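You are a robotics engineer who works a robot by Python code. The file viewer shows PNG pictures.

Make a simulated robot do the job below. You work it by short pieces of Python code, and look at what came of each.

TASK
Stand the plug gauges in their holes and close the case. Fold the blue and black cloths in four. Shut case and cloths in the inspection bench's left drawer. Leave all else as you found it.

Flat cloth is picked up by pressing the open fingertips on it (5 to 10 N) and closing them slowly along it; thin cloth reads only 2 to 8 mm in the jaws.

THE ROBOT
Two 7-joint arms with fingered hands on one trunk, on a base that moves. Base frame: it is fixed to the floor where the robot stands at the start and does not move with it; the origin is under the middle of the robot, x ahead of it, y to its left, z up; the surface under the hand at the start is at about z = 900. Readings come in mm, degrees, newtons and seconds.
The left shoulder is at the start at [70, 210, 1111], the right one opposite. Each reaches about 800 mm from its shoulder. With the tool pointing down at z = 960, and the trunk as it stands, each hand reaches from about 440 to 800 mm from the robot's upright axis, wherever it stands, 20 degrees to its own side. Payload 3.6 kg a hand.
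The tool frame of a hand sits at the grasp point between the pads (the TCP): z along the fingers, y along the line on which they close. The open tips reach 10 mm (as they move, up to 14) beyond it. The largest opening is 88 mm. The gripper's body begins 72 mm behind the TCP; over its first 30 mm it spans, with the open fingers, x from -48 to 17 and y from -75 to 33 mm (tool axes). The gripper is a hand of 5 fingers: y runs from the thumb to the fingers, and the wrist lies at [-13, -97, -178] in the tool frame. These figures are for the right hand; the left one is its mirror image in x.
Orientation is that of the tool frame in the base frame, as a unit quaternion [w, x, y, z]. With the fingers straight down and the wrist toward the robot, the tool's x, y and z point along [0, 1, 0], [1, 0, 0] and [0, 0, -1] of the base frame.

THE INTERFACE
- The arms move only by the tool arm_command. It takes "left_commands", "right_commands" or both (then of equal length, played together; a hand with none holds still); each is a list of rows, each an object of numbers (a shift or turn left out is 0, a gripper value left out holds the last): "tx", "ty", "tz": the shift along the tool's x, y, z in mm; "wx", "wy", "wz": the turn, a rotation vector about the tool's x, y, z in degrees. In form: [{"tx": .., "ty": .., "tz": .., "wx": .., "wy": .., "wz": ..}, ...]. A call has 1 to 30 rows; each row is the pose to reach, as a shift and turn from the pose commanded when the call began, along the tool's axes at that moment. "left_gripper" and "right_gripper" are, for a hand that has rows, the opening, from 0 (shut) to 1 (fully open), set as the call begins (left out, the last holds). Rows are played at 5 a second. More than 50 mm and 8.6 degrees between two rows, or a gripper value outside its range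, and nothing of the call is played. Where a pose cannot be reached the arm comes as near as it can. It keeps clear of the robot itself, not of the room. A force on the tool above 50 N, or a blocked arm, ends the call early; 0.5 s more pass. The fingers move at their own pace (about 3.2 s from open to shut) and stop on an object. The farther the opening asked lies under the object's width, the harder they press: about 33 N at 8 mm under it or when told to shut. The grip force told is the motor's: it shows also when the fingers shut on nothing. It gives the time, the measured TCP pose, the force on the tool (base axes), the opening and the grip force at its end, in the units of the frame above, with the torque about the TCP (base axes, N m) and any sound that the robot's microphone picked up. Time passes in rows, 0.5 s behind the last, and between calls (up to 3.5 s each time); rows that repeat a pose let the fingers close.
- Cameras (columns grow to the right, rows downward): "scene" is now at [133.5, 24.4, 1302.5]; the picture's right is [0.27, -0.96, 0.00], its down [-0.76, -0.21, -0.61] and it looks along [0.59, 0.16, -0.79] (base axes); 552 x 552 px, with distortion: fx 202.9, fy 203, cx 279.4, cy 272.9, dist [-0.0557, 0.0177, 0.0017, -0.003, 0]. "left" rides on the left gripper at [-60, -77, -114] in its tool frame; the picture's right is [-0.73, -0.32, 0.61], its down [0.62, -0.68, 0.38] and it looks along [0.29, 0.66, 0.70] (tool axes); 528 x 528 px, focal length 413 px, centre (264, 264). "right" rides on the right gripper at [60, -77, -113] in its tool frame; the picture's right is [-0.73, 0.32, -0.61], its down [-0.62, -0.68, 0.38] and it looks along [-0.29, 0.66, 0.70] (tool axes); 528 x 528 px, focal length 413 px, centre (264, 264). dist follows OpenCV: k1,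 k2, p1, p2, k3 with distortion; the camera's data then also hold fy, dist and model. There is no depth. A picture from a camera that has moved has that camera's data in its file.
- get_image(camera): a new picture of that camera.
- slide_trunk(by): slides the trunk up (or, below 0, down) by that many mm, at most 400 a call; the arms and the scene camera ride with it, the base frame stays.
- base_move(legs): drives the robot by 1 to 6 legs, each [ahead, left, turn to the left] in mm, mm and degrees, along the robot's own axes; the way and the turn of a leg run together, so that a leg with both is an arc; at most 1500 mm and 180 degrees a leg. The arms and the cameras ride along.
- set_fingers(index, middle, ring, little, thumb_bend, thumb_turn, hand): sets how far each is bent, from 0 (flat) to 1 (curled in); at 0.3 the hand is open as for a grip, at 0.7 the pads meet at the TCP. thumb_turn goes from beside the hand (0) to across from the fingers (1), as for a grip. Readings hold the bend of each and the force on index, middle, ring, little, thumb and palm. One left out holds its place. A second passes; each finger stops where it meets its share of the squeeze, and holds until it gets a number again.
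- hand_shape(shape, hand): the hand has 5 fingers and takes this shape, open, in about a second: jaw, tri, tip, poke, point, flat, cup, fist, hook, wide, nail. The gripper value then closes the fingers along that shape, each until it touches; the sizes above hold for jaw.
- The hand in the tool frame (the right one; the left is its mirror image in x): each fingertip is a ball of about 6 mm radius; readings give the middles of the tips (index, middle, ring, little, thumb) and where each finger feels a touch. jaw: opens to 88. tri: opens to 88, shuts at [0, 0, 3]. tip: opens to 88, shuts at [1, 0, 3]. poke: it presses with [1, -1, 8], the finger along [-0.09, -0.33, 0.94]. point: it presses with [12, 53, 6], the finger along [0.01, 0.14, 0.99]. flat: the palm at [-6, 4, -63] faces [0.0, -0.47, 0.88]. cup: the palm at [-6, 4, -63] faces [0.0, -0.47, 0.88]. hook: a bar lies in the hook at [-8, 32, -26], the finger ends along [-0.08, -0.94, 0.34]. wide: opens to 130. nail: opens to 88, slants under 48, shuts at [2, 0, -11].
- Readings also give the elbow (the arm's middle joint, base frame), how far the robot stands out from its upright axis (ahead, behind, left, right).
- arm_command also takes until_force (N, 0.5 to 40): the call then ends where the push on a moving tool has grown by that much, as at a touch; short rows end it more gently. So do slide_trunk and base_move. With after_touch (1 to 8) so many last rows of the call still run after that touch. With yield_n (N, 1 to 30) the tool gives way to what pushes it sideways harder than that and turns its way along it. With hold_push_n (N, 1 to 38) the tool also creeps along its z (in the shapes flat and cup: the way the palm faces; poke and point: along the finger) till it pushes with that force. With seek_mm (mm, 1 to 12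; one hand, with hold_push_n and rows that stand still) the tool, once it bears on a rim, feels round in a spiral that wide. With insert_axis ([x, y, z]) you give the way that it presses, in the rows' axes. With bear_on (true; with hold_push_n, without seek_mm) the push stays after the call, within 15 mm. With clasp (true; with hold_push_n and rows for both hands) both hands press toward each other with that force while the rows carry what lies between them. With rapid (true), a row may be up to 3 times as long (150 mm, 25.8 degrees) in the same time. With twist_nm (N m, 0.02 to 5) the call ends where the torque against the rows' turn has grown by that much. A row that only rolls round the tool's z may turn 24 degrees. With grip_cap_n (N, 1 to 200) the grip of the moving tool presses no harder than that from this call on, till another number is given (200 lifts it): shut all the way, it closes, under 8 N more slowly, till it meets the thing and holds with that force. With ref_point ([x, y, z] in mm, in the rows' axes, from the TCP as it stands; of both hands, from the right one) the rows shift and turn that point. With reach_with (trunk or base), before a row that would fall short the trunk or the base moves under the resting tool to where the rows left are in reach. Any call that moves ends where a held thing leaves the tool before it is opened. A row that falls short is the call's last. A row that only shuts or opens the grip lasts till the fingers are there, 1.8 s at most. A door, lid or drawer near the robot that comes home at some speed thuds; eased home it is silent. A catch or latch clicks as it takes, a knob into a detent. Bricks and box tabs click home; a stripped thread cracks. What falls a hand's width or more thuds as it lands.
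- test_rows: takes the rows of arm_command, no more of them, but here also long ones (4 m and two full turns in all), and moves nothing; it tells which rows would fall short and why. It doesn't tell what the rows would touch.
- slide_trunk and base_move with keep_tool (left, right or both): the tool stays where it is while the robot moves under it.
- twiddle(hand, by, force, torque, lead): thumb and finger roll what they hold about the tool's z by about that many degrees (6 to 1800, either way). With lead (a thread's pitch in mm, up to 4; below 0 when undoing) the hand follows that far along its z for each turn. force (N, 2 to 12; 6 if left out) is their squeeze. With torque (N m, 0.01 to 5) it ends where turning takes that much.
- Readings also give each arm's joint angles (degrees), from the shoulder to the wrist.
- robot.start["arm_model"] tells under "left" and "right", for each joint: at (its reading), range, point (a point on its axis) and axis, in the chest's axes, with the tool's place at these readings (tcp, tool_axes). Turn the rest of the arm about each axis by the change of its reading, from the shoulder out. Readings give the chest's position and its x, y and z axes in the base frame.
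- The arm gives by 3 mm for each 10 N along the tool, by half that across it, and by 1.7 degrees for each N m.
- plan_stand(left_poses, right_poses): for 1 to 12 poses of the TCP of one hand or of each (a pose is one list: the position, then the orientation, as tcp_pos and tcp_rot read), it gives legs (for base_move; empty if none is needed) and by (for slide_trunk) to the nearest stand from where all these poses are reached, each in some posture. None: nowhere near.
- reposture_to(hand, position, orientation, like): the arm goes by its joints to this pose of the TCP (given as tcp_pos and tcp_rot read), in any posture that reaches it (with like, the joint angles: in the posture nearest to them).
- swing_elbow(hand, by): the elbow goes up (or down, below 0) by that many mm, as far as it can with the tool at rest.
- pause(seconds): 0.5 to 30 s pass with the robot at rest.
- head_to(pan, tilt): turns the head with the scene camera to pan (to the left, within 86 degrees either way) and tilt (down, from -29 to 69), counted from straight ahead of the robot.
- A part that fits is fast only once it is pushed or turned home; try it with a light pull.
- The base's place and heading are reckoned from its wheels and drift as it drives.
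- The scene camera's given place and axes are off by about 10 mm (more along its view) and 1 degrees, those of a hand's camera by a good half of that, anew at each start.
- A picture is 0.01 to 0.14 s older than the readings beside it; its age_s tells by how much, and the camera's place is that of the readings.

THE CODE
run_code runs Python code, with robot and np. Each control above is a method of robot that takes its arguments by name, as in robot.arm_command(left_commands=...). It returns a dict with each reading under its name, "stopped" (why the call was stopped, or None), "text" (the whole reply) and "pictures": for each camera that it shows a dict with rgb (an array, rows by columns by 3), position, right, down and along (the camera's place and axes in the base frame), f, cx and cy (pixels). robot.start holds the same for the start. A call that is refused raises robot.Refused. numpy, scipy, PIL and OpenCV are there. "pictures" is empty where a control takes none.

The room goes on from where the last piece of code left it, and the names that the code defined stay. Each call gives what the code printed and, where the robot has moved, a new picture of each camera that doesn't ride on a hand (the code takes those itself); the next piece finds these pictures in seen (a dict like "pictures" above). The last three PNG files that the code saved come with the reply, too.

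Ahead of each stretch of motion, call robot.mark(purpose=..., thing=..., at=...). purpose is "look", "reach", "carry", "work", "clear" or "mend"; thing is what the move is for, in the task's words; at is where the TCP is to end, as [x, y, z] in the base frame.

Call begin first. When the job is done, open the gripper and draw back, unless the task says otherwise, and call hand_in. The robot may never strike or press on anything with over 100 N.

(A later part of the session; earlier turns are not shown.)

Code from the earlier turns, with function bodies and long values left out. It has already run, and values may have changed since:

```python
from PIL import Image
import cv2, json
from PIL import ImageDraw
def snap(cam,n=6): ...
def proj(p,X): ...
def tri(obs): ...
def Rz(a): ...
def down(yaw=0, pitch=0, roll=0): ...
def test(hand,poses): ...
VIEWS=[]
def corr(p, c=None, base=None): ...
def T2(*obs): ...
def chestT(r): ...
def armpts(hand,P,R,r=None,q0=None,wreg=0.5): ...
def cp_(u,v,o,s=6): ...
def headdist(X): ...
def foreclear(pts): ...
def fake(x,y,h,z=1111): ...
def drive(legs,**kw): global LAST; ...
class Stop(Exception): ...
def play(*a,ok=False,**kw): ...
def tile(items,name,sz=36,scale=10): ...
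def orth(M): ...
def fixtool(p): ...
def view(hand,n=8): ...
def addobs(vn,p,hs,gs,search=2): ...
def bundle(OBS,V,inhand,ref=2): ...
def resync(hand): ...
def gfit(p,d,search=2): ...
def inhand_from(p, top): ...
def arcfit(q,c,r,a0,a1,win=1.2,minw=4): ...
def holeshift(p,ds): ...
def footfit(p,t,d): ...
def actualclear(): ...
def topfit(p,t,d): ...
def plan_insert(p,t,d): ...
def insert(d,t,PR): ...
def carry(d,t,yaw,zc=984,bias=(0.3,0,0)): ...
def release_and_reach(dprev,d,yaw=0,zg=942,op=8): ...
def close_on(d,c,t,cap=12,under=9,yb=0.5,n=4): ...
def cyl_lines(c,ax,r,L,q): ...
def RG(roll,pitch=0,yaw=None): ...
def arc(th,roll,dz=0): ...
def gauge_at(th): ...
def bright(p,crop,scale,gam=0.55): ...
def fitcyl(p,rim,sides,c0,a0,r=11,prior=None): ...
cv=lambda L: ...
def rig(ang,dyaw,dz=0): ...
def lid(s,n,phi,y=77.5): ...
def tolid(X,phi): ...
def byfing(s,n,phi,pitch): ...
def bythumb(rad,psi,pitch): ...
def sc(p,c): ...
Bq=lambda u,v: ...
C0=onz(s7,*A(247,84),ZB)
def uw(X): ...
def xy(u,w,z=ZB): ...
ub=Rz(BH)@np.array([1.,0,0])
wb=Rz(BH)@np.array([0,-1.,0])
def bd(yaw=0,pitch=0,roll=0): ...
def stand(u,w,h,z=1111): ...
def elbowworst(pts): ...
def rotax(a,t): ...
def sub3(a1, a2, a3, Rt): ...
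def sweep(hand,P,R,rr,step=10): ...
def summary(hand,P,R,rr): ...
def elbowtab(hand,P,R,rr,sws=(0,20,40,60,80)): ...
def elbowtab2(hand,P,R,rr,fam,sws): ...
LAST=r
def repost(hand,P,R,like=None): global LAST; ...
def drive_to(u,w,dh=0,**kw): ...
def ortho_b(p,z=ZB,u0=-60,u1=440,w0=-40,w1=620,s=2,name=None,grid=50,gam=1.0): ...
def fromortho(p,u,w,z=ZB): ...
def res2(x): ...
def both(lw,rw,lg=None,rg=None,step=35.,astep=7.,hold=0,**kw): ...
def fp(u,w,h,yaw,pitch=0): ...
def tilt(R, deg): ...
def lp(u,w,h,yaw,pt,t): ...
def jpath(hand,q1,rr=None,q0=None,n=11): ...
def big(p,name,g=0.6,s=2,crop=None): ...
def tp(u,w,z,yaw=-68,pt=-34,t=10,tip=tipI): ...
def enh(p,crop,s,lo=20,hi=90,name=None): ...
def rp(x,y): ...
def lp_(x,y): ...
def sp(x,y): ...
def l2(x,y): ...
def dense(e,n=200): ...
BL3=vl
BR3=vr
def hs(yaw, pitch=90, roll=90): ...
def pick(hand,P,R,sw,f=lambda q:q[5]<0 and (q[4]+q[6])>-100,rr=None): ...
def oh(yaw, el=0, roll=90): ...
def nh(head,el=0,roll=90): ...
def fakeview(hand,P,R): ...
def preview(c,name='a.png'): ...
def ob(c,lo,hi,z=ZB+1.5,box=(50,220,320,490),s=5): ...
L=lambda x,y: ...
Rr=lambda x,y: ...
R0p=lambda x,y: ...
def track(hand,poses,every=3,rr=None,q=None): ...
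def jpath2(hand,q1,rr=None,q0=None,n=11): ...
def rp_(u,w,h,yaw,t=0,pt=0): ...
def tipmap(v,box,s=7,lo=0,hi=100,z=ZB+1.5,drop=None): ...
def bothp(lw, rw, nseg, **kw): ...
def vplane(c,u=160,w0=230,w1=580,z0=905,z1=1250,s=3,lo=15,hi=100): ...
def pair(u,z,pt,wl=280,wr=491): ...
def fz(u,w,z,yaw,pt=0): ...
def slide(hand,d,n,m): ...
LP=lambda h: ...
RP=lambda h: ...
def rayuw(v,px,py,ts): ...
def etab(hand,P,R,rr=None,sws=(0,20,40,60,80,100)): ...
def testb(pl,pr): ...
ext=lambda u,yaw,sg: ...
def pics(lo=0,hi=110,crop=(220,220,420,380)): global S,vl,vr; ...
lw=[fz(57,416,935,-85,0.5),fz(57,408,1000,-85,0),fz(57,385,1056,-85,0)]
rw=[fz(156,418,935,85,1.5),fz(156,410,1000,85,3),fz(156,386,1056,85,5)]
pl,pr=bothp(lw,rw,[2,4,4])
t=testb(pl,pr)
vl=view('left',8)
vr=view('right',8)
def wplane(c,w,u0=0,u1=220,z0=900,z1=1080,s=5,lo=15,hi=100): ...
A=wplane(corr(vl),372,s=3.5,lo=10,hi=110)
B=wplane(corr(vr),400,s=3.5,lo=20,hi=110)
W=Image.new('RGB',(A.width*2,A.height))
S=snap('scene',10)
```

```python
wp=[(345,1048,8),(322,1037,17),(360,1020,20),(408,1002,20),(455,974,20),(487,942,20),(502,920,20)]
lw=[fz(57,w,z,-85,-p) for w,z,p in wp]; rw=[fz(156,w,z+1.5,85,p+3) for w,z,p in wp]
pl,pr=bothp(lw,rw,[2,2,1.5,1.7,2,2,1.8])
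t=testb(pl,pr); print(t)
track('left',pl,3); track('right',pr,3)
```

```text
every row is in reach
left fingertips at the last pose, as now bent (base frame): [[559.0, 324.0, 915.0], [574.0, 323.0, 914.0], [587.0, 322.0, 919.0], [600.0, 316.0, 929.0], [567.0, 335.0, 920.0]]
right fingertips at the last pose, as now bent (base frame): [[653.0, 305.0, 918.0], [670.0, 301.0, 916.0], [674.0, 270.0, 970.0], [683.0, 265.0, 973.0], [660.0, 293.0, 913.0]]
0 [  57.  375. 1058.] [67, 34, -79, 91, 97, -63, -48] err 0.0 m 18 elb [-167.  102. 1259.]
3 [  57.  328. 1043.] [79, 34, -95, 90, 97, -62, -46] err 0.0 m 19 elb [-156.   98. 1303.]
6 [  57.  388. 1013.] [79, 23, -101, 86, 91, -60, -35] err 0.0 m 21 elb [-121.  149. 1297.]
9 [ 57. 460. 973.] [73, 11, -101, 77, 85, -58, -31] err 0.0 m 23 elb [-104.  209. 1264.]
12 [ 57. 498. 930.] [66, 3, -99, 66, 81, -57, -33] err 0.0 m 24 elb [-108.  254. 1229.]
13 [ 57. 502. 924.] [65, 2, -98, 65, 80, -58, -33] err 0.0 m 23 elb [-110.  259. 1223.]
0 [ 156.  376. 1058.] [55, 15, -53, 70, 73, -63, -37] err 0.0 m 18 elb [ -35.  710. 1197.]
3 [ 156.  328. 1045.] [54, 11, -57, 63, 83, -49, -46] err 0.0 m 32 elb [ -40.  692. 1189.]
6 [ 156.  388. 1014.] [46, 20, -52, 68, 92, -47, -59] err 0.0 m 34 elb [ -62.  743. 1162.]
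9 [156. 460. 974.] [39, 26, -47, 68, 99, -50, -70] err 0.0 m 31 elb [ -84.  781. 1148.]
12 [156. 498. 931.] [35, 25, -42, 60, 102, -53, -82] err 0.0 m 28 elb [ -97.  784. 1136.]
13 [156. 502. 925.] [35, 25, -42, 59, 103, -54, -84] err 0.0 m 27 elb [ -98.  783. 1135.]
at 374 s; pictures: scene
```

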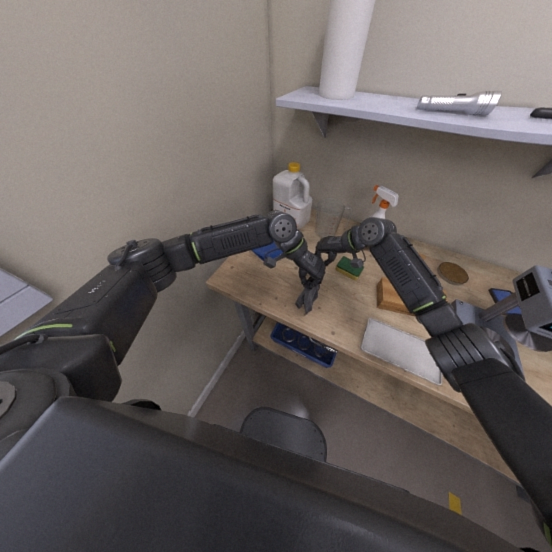

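```python
robot.mark(purpose='work',thing='black cloth',at=xy(57,502,920).tolist())
r=play(left=pl,right=pr,ok=True,more=True)
pics(crop=(240,220,440,380))
ob(corr(S),0,110,box=(-20,220,330,600),s=4).save('o.png')
```

```text
NOTE right off by [-0.4 -2.  -4.4]
t 377.7 stopped: None
  left P [565.  323.1 921.1] z [0.036, 0.343, -0.939] y [-0.121, -0.931, -0.345] F [0.8, -2.9, 0.5] gap 0.0 grip 9.5 ff [0.0, 0.0, 0.1, 0.1, 0.0, 0.0]
   q [62.3, 1.9, -93.6, 64.0, 76.4, -60.4, -34.4] elbow [445.0, 596.0, 1212.0] tips [[-4.2, 2.8, 4.1], [9.3, 1.7, 4.3], [22.5, -0.7, 0.7], [35.4, -0.5, -9.3], [1.2, -8.8, 4.0]] bend [0.7, 0.7, 0.72, 0.72, 0.7, 1.0] T [0.16, -0.18, -0.02]
  right P [660.9 299.9 920.6] z [0.112, 0.375, -0.92] y [0.274, 0.878, 0.392] F [-2.5, 0.6, 1.5] gap 0.0 grip 10.4 ff [0.0, 0.1, 0.0, 0.0, 0.1, 0.1]
   q [31.3, 20.7, -30.3, 58.6, 92.8, -59.7, -83.3] elbow [343.0, 100.0, 1121.0] tips [[9.4, 1.1, 2.9], [-8.6, 0.9, 4.5], [-21.4, -4.3, -54.3], [-30.3, -5.5, -58.8], [-0.8, -9.7, 3.5]] bend [0.69, 0.71, 1.0, 1.0, 0.7, 1.0] T [-0.02, 0.08, -0.05]
  extra {"left joints allow a turn about the tool's z of": [30.0, -110.0], "right joints allow a turn about the tool's z of": [70.0, -30.0]}
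at 381 s; pictures: scene, s.png, lr2.png, o.png
```

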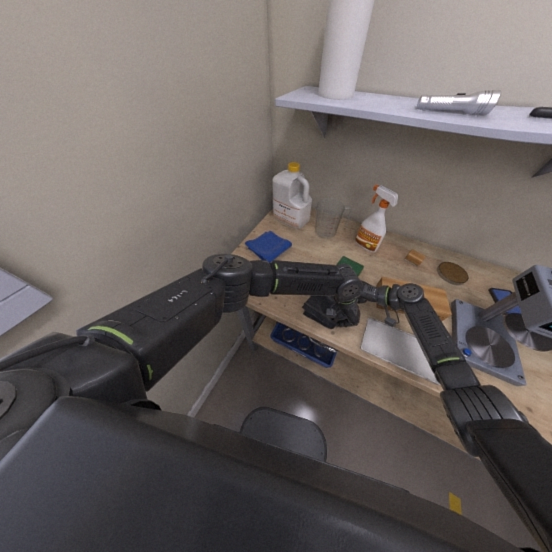

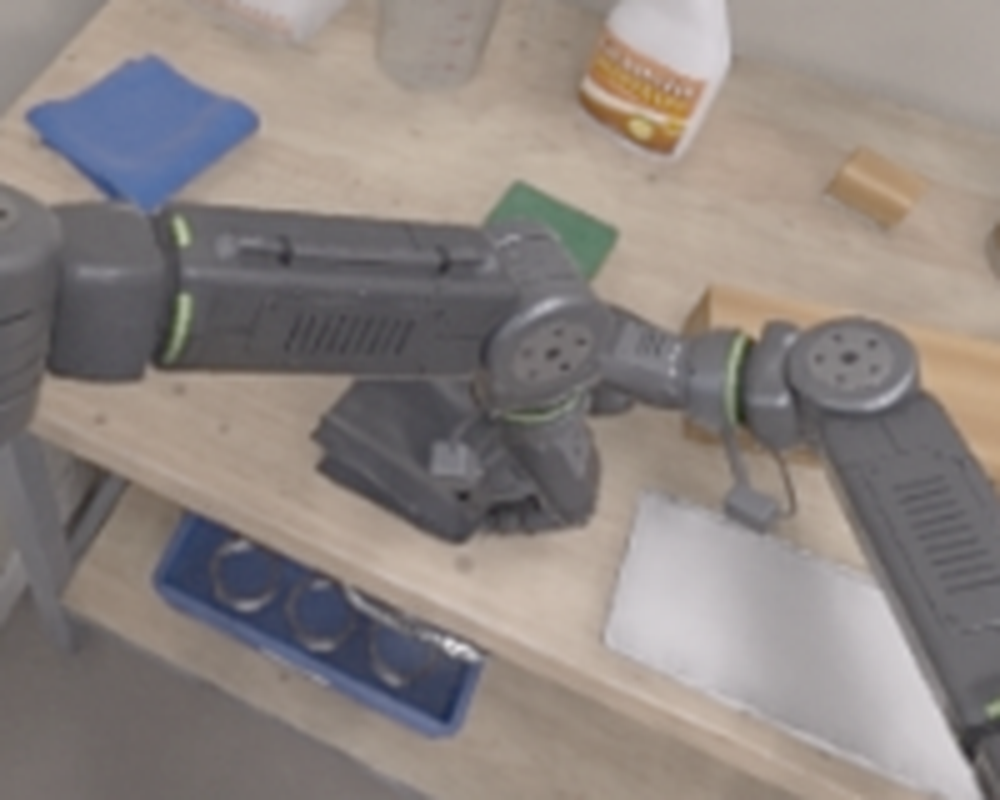

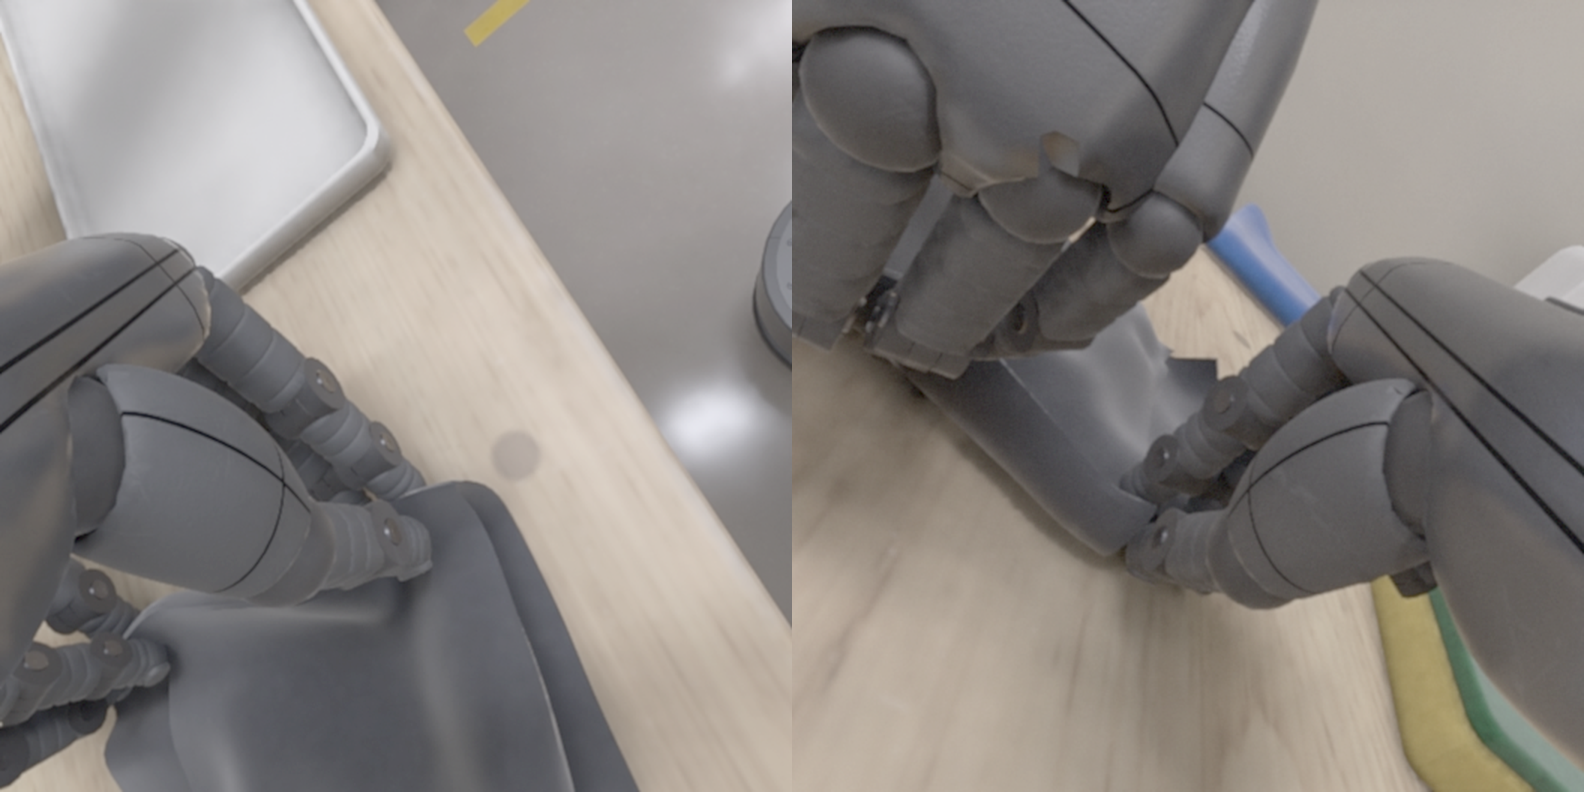

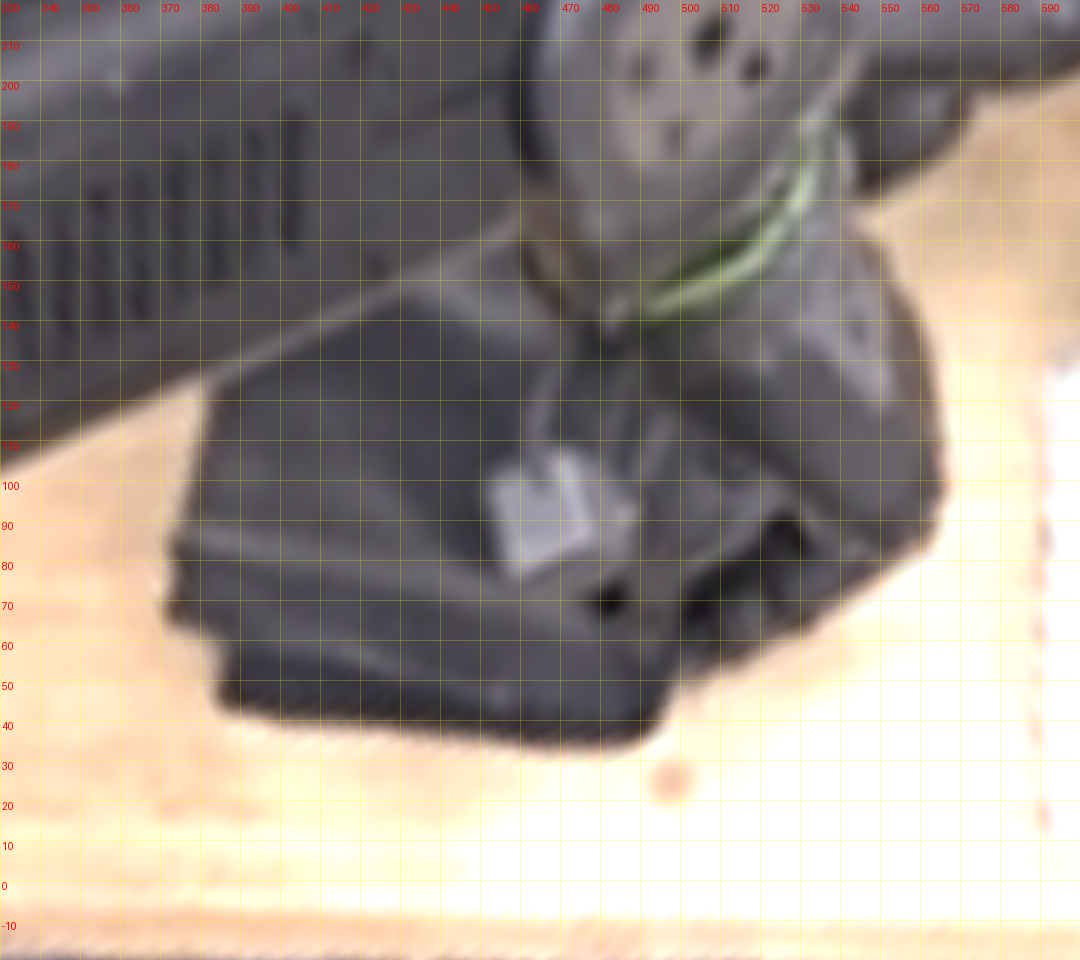

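```python
robot.mark(purpose='clear',thing='black cloth',at=xy(40,440,1010).tolist())
lw=[fz(57,503,922,-85,-20),fz(57,506,926,-85,-20),fz(57,520,950,-84,-18),fz(45,505,985,-76,-8)]
rw=[fz(156,503,924,85,23),fz(156,506,928,85,23),fz(156,522,952,84,21),fz(150,550,995,76,14)]
pl,pr=bothp(lw,rw,[2,2,2,2.5])
t=testb(pl,pr); print(t[:60])
r=play(left=pl,right=pr,lg=0.36,rg=0.36,ok=True,more=True)
pics(crop=(240,220,440,380))
ob(corr(S),0,110,box=(-20,220,330,600),s=4).save('o.png')
```

```text
every row is in reach
left fingertips at the last pose, as n
  NOTE left off by [-0.1  1.  -3.9]
  NOTE right off by [ 0.  -1.5 -4.4]
t 384.8 stopped: None
  left P [552.1 323.4 984.6] z [-0.014, 0.141, -0.99] y [0.033, -0.989, -0.142] F [-0.9, -1.2, 0.2] gap 32.1 grip 0.0 ff [0.0, 0.0, 0.0, 0.1, 0.1, 0.0]
   q [63.1, 14.2, -87.4, 85.0, 73.8, -56.3, -19.2] elbow [447.0, 662.0, 1220.0] tips [[-4.6, 22.2, 4.3], [10.1, 21.6, 2.9], [22.9, 22.6, -1.1], [35.5, 23.8, -9.6], [-0.1, -22.9, 2.9]] bend [0.55, 0.56, 0.56, 0.55, 0.55, 1.0] T [0.15, -0.09, 0.04]
  right P [645.3 254.7 994.1] z [0.108, 0.219, -0.97] y [0.43, 0.869, 0.245] F [-0.4, -0.3, 0.5] gap 32.5 grip 0.0 ff [0.0, 0.0, 0.1, 0.0, 0.0, 0.0]
   q [29.0, 35.6, -33.0, 86.2, 80.5, -57.1, -50.0] elbow [316.0, 29.0, 1142.0] tips [[6.8, 21.4, 3.6], [-7.0, 22.5, 3.3], [-20.9, -5.5, -45.4], [-30.6, -7.5, -51.3], [-0.4, -23.6, 2.0]] bend [0.55, 0.55, 0.95, 0.97, 0.55, 1.0] T [0.02, 0.02, -0.03]
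  extra {"left joints allow a turn about the tool's z of": [60.0, -120.0], "right joints allow a turn about the tool's z of": [90.0, -100.0]}
at 385 s; pictures: scene, s.png, lr2.png, o.png
```

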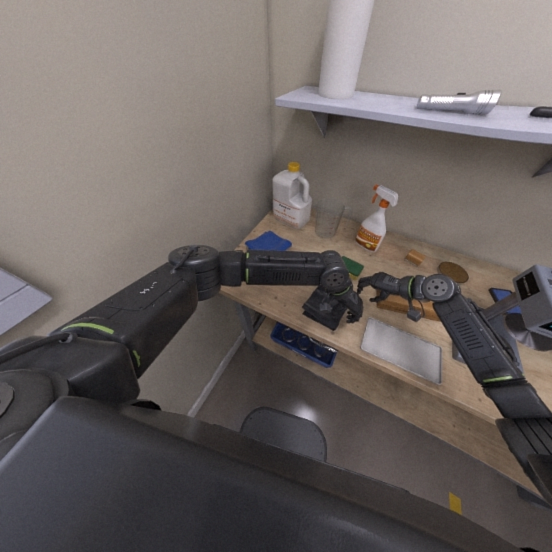

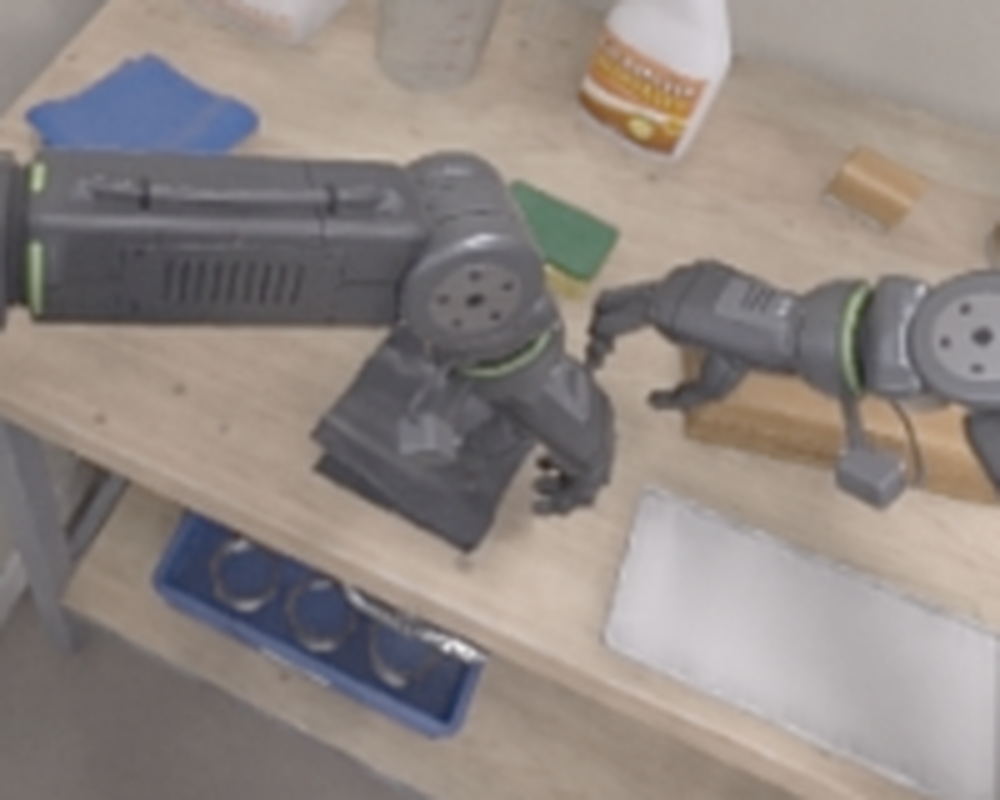

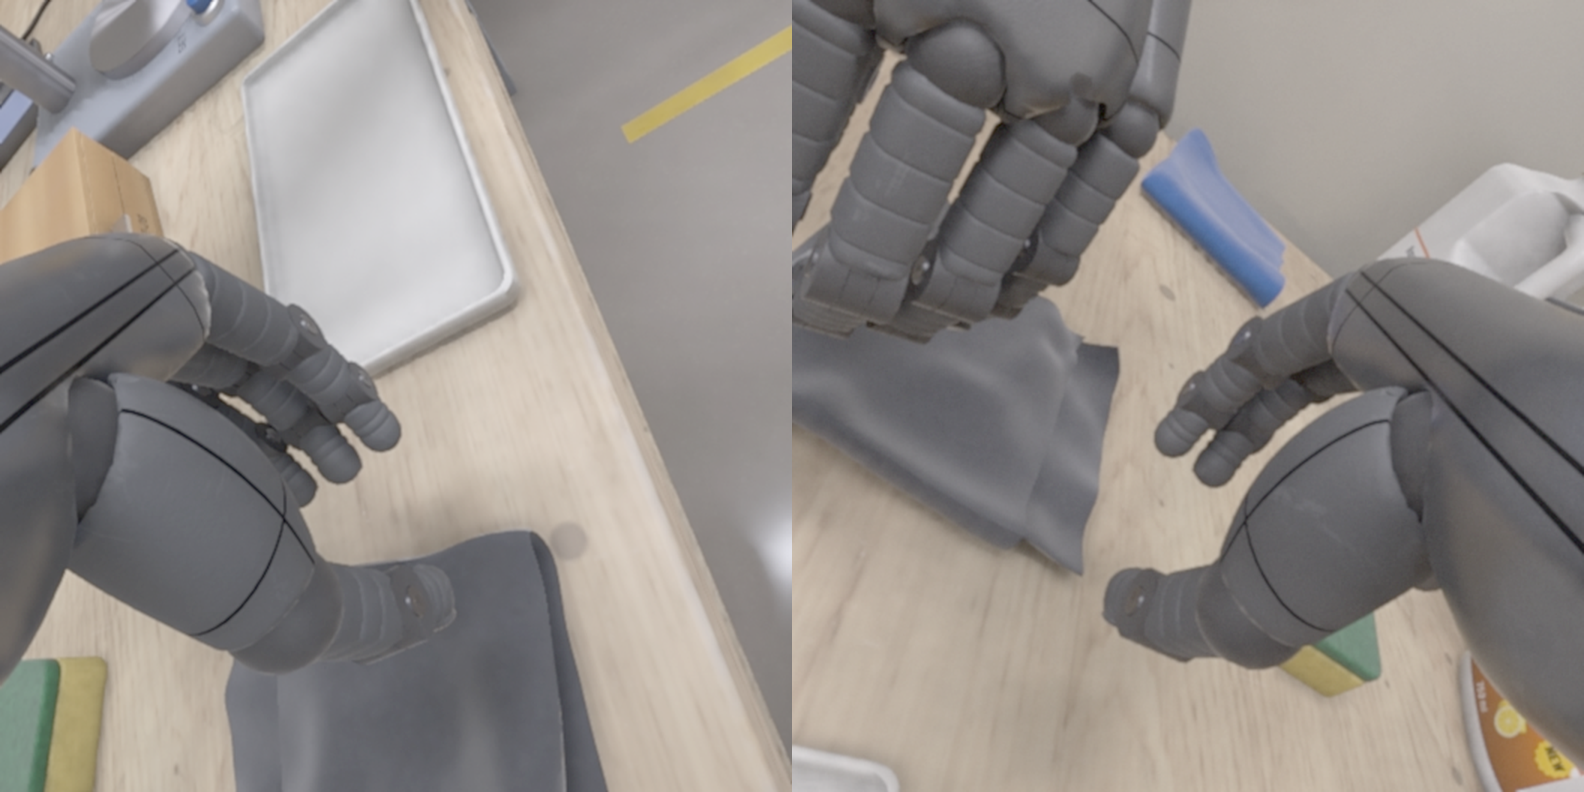

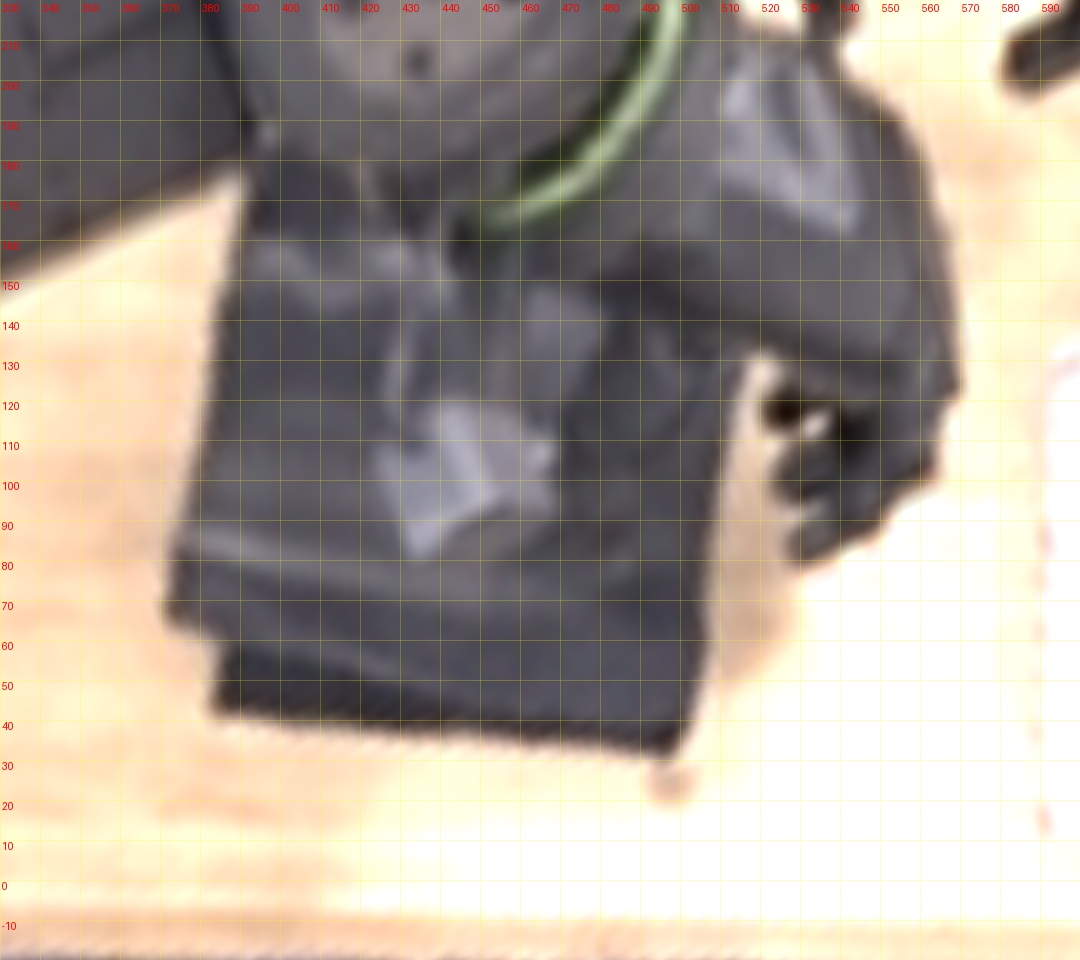

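```python
big(BL3,'a.png',0.5,2); big(BR3,'b.png',0.5,2)
print(uw(BL3['position']),uw(BR3['position']))
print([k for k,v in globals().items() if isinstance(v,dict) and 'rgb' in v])
print(len(VIEWS))
p0=robot.start['pictures']['scene']; big(p0,'c.png',0.55,2); print(uw(p0['position']))
print(LAST['robot x, y, heading'],LAST['stands out'],LAST['chest position'],LAST['trunk travel left (down, up)'])
```

```text
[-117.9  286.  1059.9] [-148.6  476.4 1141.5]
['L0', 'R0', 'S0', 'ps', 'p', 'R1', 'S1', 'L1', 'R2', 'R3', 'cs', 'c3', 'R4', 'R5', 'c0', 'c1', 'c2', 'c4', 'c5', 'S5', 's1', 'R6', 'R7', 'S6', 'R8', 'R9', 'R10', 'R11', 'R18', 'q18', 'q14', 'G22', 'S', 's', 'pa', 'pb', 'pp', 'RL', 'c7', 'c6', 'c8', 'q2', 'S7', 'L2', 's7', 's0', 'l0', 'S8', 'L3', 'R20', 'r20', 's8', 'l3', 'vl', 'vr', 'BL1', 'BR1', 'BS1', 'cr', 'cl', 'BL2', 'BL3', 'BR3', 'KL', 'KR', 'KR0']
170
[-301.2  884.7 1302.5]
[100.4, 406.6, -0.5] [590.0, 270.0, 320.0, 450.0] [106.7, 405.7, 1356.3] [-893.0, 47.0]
at 385 s; pictures: a.png, b.png, c.png
```

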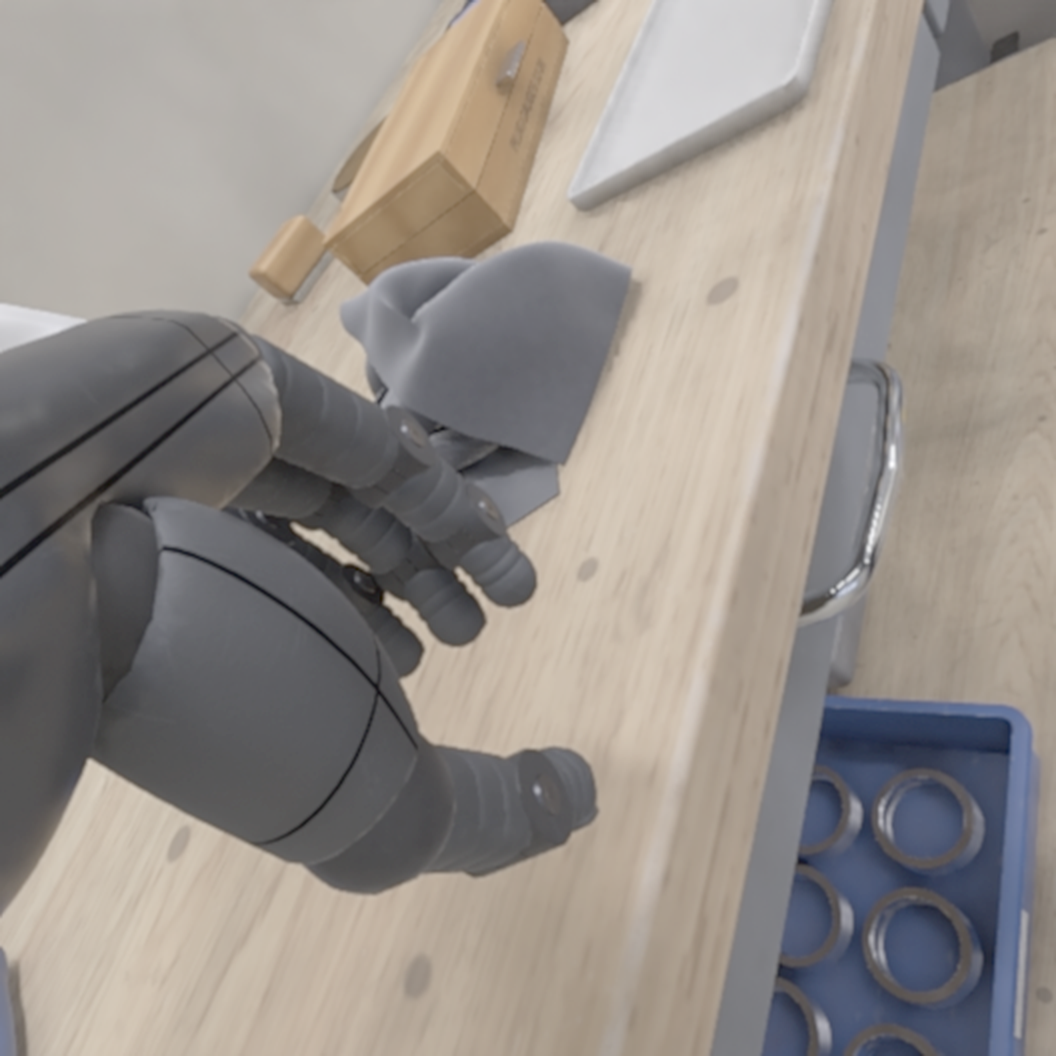

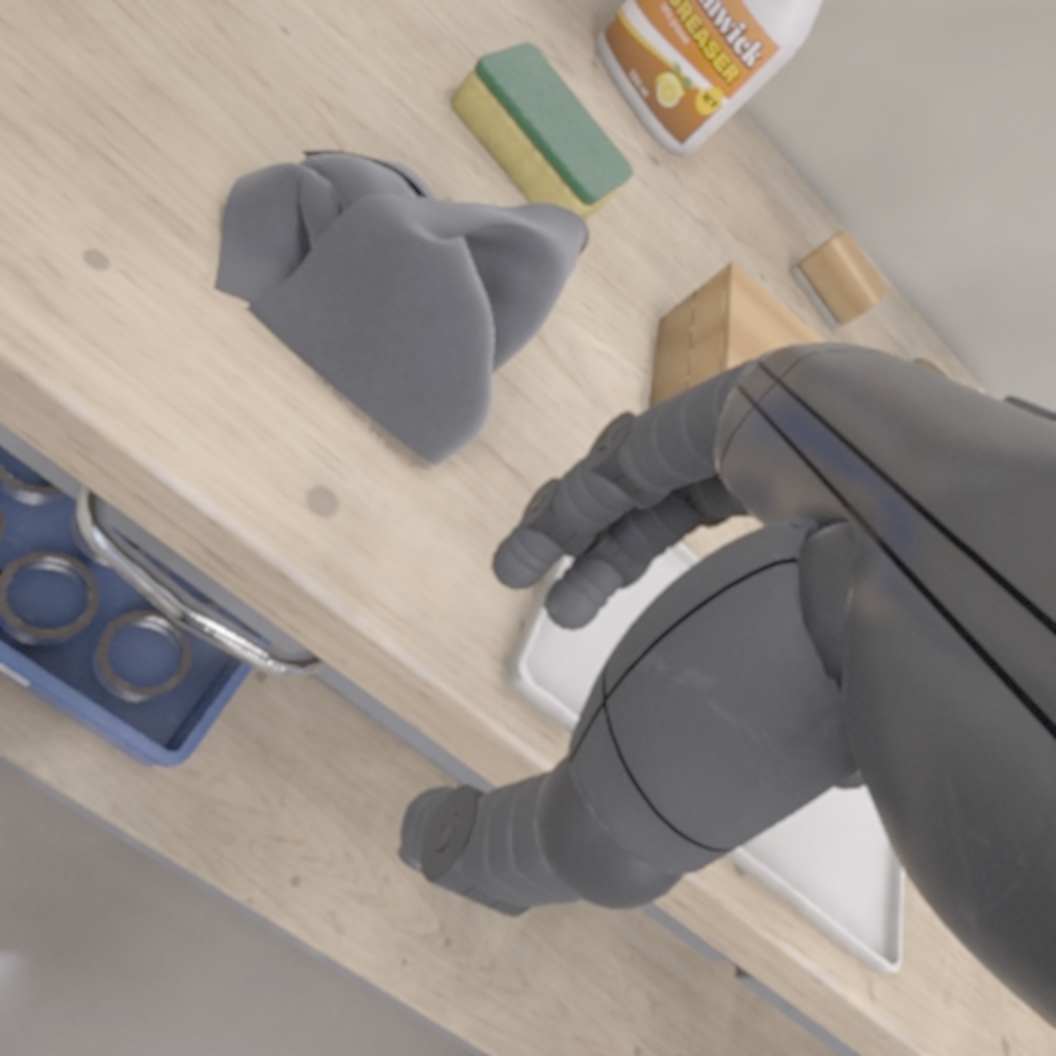

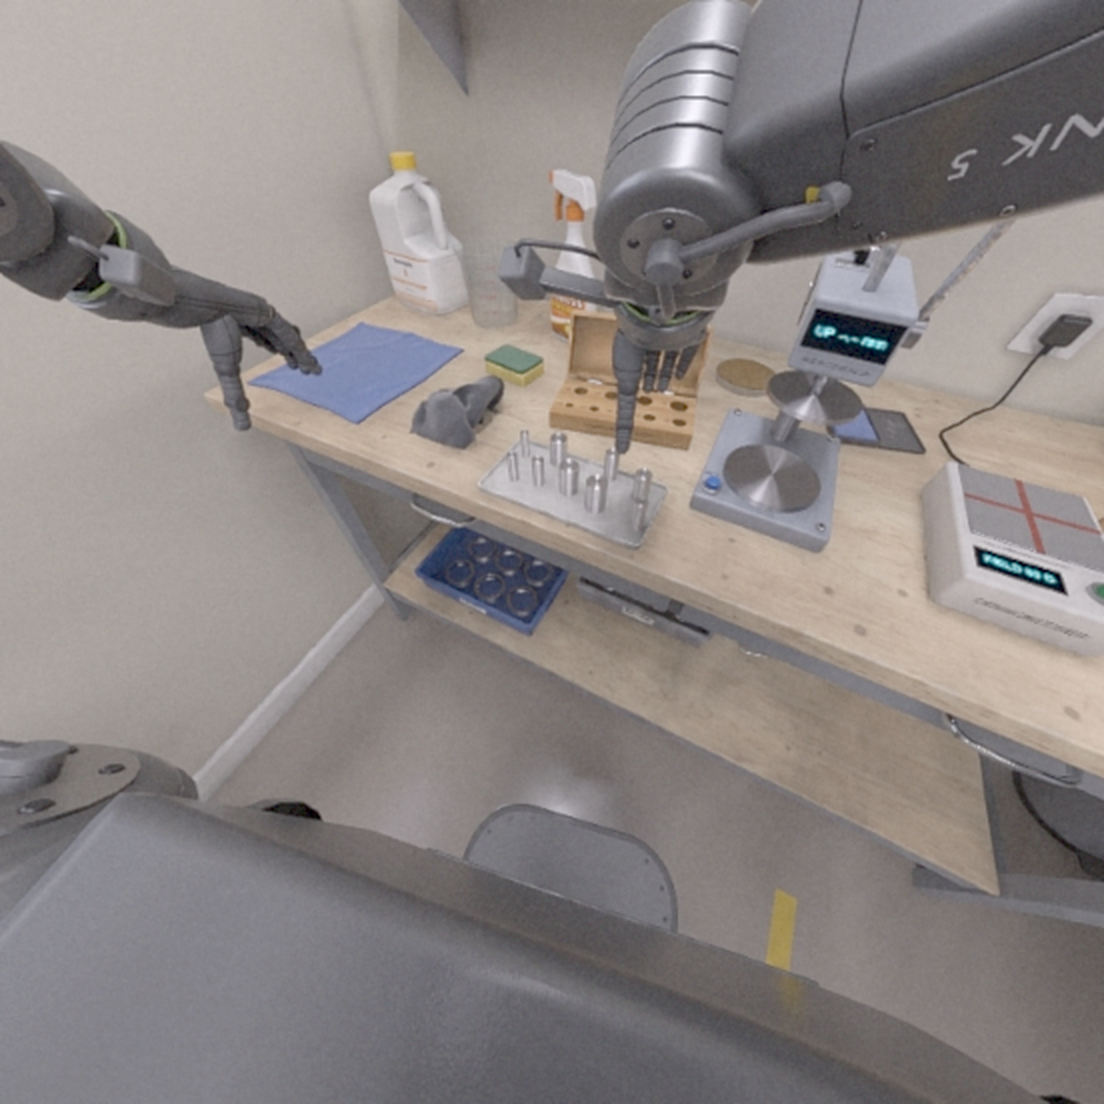

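```python
big(BL3,'a.png',0.6,6,(380,160,480,340)); big(BR3,'b.png',0.6,6,(20,225,190,355)); big(p0,'c.png',0.6,4,(120,200,420,350))
for a,b in (((862,582),(95,537)),((887,380),(275,665)),((886,480),(178,605))):
    X,e=tri([(corr(BL3),a[0]/2,a[1]/2),(corr(BR3),b[0]/2,b[1]/2)]); print(uw(X),e)
X,e=tri([(corr(BL3),935/2,40/2),(corr(BR3),738/2,975/2)]); print('front corner',uw(X),e)
```

```text
[ 16.9 441.3 795.7] [0.6316765592140292, 0.6316765592142701]
[ 15.  533.2 803. ] [2.1463055364978043, 2.1463055364977492]
[ 12.3 484.9 798.7] [0.7923142878534782, 0.792314287853527]
front corner [ 61.3 918.3 730. ] [2.8856443634622426, 2.8856443634624265]
at 385 s; pictures: a.png, b.png, c.png
```

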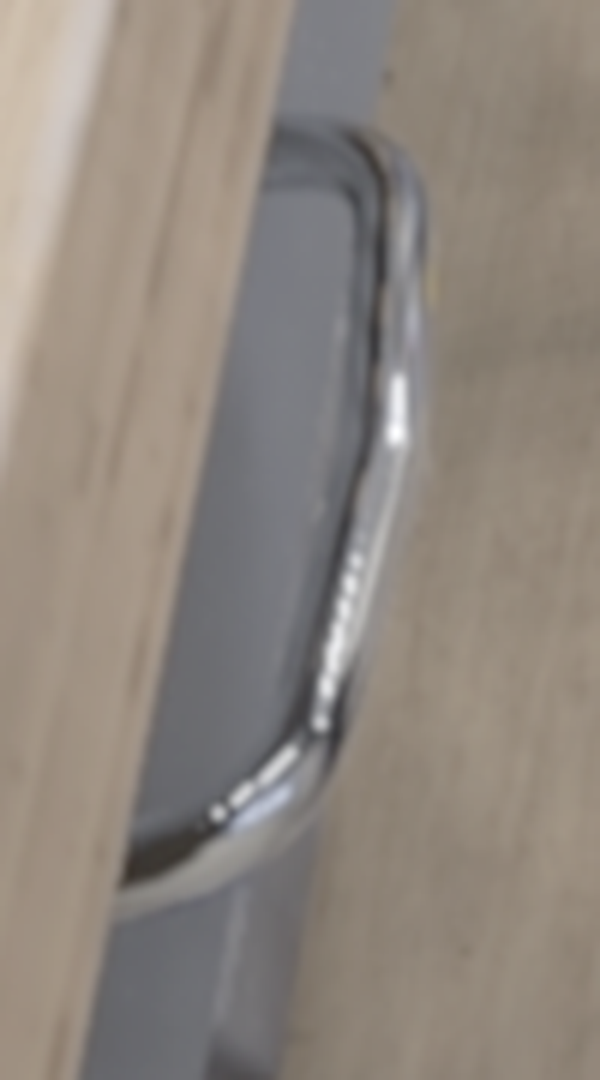

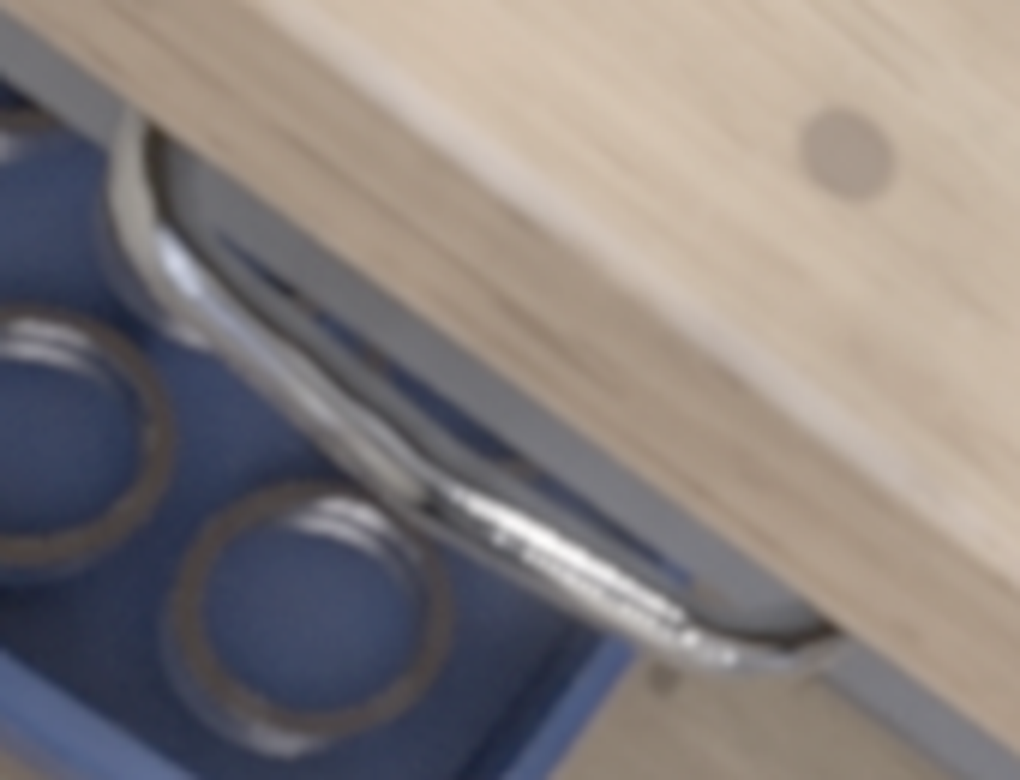

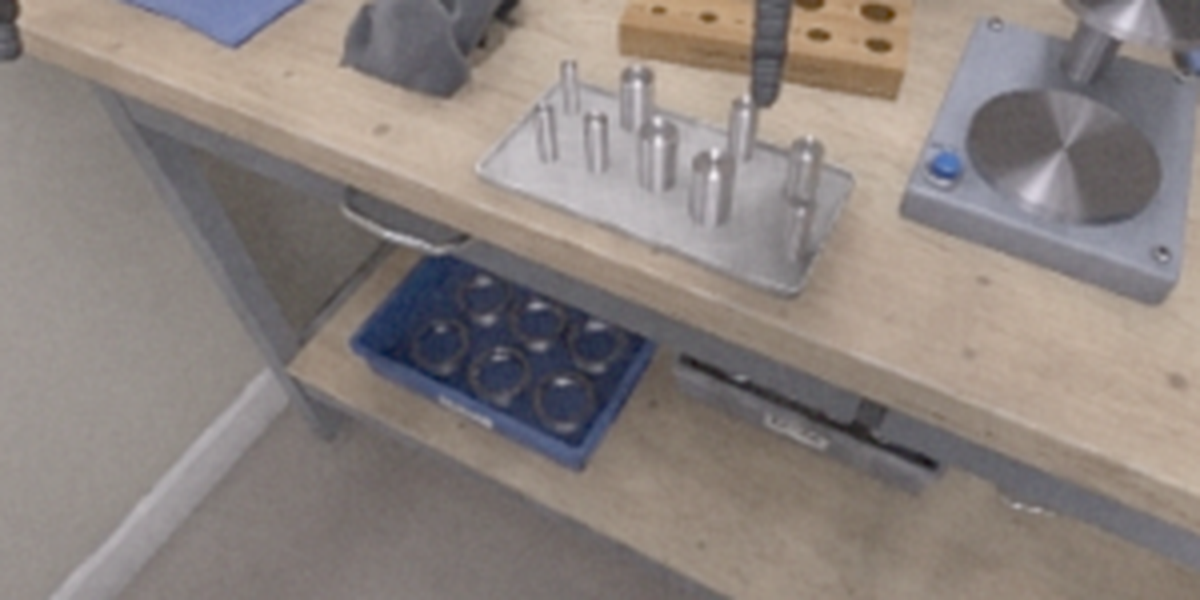

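```python
bx,by,bh=LAST['robot x, y, heading']
def rb(x,y,z): return np.array([bx,by,0])+Rz(bh)@np.array([x,y,z])
for z in (820,950,1100):
  for x in (300,220,160,120,80,40,0):
    R=down(bh-90,20)
    t=test('left',[(rb(420,100,1000),down(bh-80,10)),(rb(x,200,z),R),(rb(x,0,z),R)])
    print(z,x,t[:260].replace('\n',' | '))
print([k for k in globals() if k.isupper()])
```

```text
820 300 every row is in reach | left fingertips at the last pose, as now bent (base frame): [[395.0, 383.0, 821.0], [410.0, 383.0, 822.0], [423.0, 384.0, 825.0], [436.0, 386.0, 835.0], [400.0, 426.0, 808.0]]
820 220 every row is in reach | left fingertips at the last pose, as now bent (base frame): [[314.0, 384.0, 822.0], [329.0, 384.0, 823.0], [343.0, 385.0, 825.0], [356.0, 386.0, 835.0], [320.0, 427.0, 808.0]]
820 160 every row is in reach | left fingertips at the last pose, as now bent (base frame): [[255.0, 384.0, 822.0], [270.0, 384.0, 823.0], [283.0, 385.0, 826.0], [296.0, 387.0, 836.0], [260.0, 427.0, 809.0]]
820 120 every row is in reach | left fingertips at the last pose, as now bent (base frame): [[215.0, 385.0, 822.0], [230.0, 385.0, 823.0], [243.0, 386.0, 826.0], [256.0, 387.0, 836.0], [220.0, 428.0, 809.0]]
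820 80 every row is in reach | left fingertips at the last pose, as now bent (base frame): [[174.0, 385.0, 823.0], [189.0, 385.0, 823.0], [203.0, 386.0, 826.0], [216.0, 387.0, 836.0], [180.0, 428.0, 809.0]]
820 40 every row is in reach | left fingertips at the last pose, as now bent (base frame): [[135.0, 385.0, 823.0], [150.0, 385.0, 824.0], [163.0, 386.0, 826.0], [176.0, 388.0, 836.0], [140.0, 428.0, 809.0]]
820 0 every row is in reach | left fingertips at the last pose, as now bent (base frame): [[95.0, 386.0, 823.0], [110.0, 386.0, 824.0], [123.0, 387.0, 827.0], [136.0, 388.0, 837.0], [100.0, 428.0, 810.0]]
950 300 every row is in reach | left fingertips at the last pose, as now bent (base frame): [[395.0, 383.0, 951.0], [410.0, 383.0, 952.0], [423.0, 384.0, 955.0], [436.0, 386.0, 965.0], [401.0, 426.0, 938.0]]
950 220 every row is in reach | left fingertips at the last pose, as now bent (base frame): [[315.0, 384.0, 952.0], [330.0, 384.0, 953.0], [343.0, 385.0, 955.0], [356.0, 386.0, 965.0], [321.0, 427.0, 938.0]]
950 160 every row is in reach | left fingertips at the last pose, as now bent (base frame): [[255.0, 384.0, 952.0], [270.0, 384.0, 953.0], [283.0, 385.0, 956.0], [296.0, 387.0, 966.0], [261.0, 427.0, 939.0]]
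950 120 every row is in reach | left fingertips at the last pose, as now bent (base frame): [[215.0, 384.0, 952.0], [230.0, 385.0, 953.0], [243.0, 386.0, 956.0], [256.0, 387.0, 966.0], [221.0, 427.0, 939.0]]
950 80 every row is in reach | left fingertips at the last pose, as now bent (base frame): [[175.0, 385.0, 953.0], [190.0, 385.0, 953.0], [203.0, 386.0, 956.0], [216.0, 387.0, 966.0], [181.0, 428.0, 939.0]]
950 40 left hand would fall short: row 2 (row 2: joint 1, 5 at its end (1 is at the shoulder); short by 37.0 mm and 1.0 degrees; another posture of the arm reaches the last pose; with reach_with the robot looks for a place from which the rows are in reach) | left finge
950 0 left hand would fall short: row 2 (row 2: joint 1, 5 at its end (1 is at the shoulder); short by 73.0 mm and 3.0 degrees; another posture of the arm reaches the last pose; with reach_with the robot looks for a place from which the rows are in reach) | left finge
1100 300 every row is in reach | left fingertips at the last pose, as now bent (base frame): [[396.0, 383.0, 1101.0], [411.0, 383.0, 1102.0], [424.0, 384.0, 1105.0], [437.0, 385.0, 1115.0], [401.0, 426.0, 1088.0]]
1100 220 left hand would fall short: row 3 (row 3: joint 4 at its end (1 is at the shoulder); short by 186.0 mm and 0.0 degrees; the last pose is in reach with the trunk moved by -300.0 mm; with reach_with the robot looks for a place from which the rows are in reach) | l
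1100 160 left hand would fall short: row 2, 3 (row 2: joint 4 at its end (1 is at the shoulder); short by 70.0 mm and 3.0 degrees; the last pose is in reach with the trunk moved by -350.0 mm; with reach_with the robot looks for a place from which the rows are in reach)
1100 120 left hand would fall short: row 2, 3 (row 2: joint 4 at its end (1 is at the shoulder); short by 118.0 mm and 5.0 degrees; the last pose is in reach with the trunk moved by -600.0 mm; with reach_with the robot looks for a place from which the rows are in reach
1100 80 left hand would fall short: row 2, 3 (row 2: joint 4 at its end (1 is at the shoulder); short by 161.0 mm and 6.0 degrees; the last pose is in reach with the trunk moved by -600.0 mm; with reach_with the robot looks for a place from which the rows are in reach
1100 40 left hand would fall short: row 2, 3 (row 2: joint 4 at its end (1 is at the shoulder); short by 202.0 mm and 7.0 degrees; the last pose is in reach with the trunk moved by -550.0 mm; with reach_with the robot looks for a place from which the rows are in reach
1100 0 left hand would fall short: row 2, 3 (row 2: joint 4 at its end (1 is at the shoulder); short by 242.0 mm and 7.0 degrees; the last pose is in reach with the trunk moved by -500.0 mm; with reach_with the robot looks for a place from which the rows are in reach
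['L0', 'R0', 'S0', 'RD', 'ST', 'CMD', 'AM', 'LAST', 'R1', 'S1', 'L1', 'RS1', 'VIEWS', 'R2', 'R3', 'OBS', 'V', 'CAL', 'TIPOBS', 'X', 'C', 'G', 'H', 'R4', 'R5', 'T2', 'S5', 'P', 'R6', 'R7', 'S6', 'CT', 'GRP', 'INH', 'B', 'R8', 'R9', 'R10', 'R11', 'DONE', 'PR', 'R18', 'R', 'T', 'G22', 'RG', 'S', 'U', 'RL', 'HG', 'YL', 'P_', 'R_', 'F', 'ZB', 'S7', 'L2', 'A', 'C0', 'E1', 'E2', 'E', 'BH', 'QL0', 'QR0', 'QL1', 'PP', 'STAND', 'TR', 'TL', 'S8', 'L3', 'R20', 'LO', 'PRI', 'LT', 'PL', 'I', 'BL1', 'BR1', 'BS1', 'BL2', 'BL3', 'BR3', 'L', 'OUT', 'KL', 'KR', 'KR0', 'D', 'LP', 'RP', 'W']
at 385 s; pictures: scene
```

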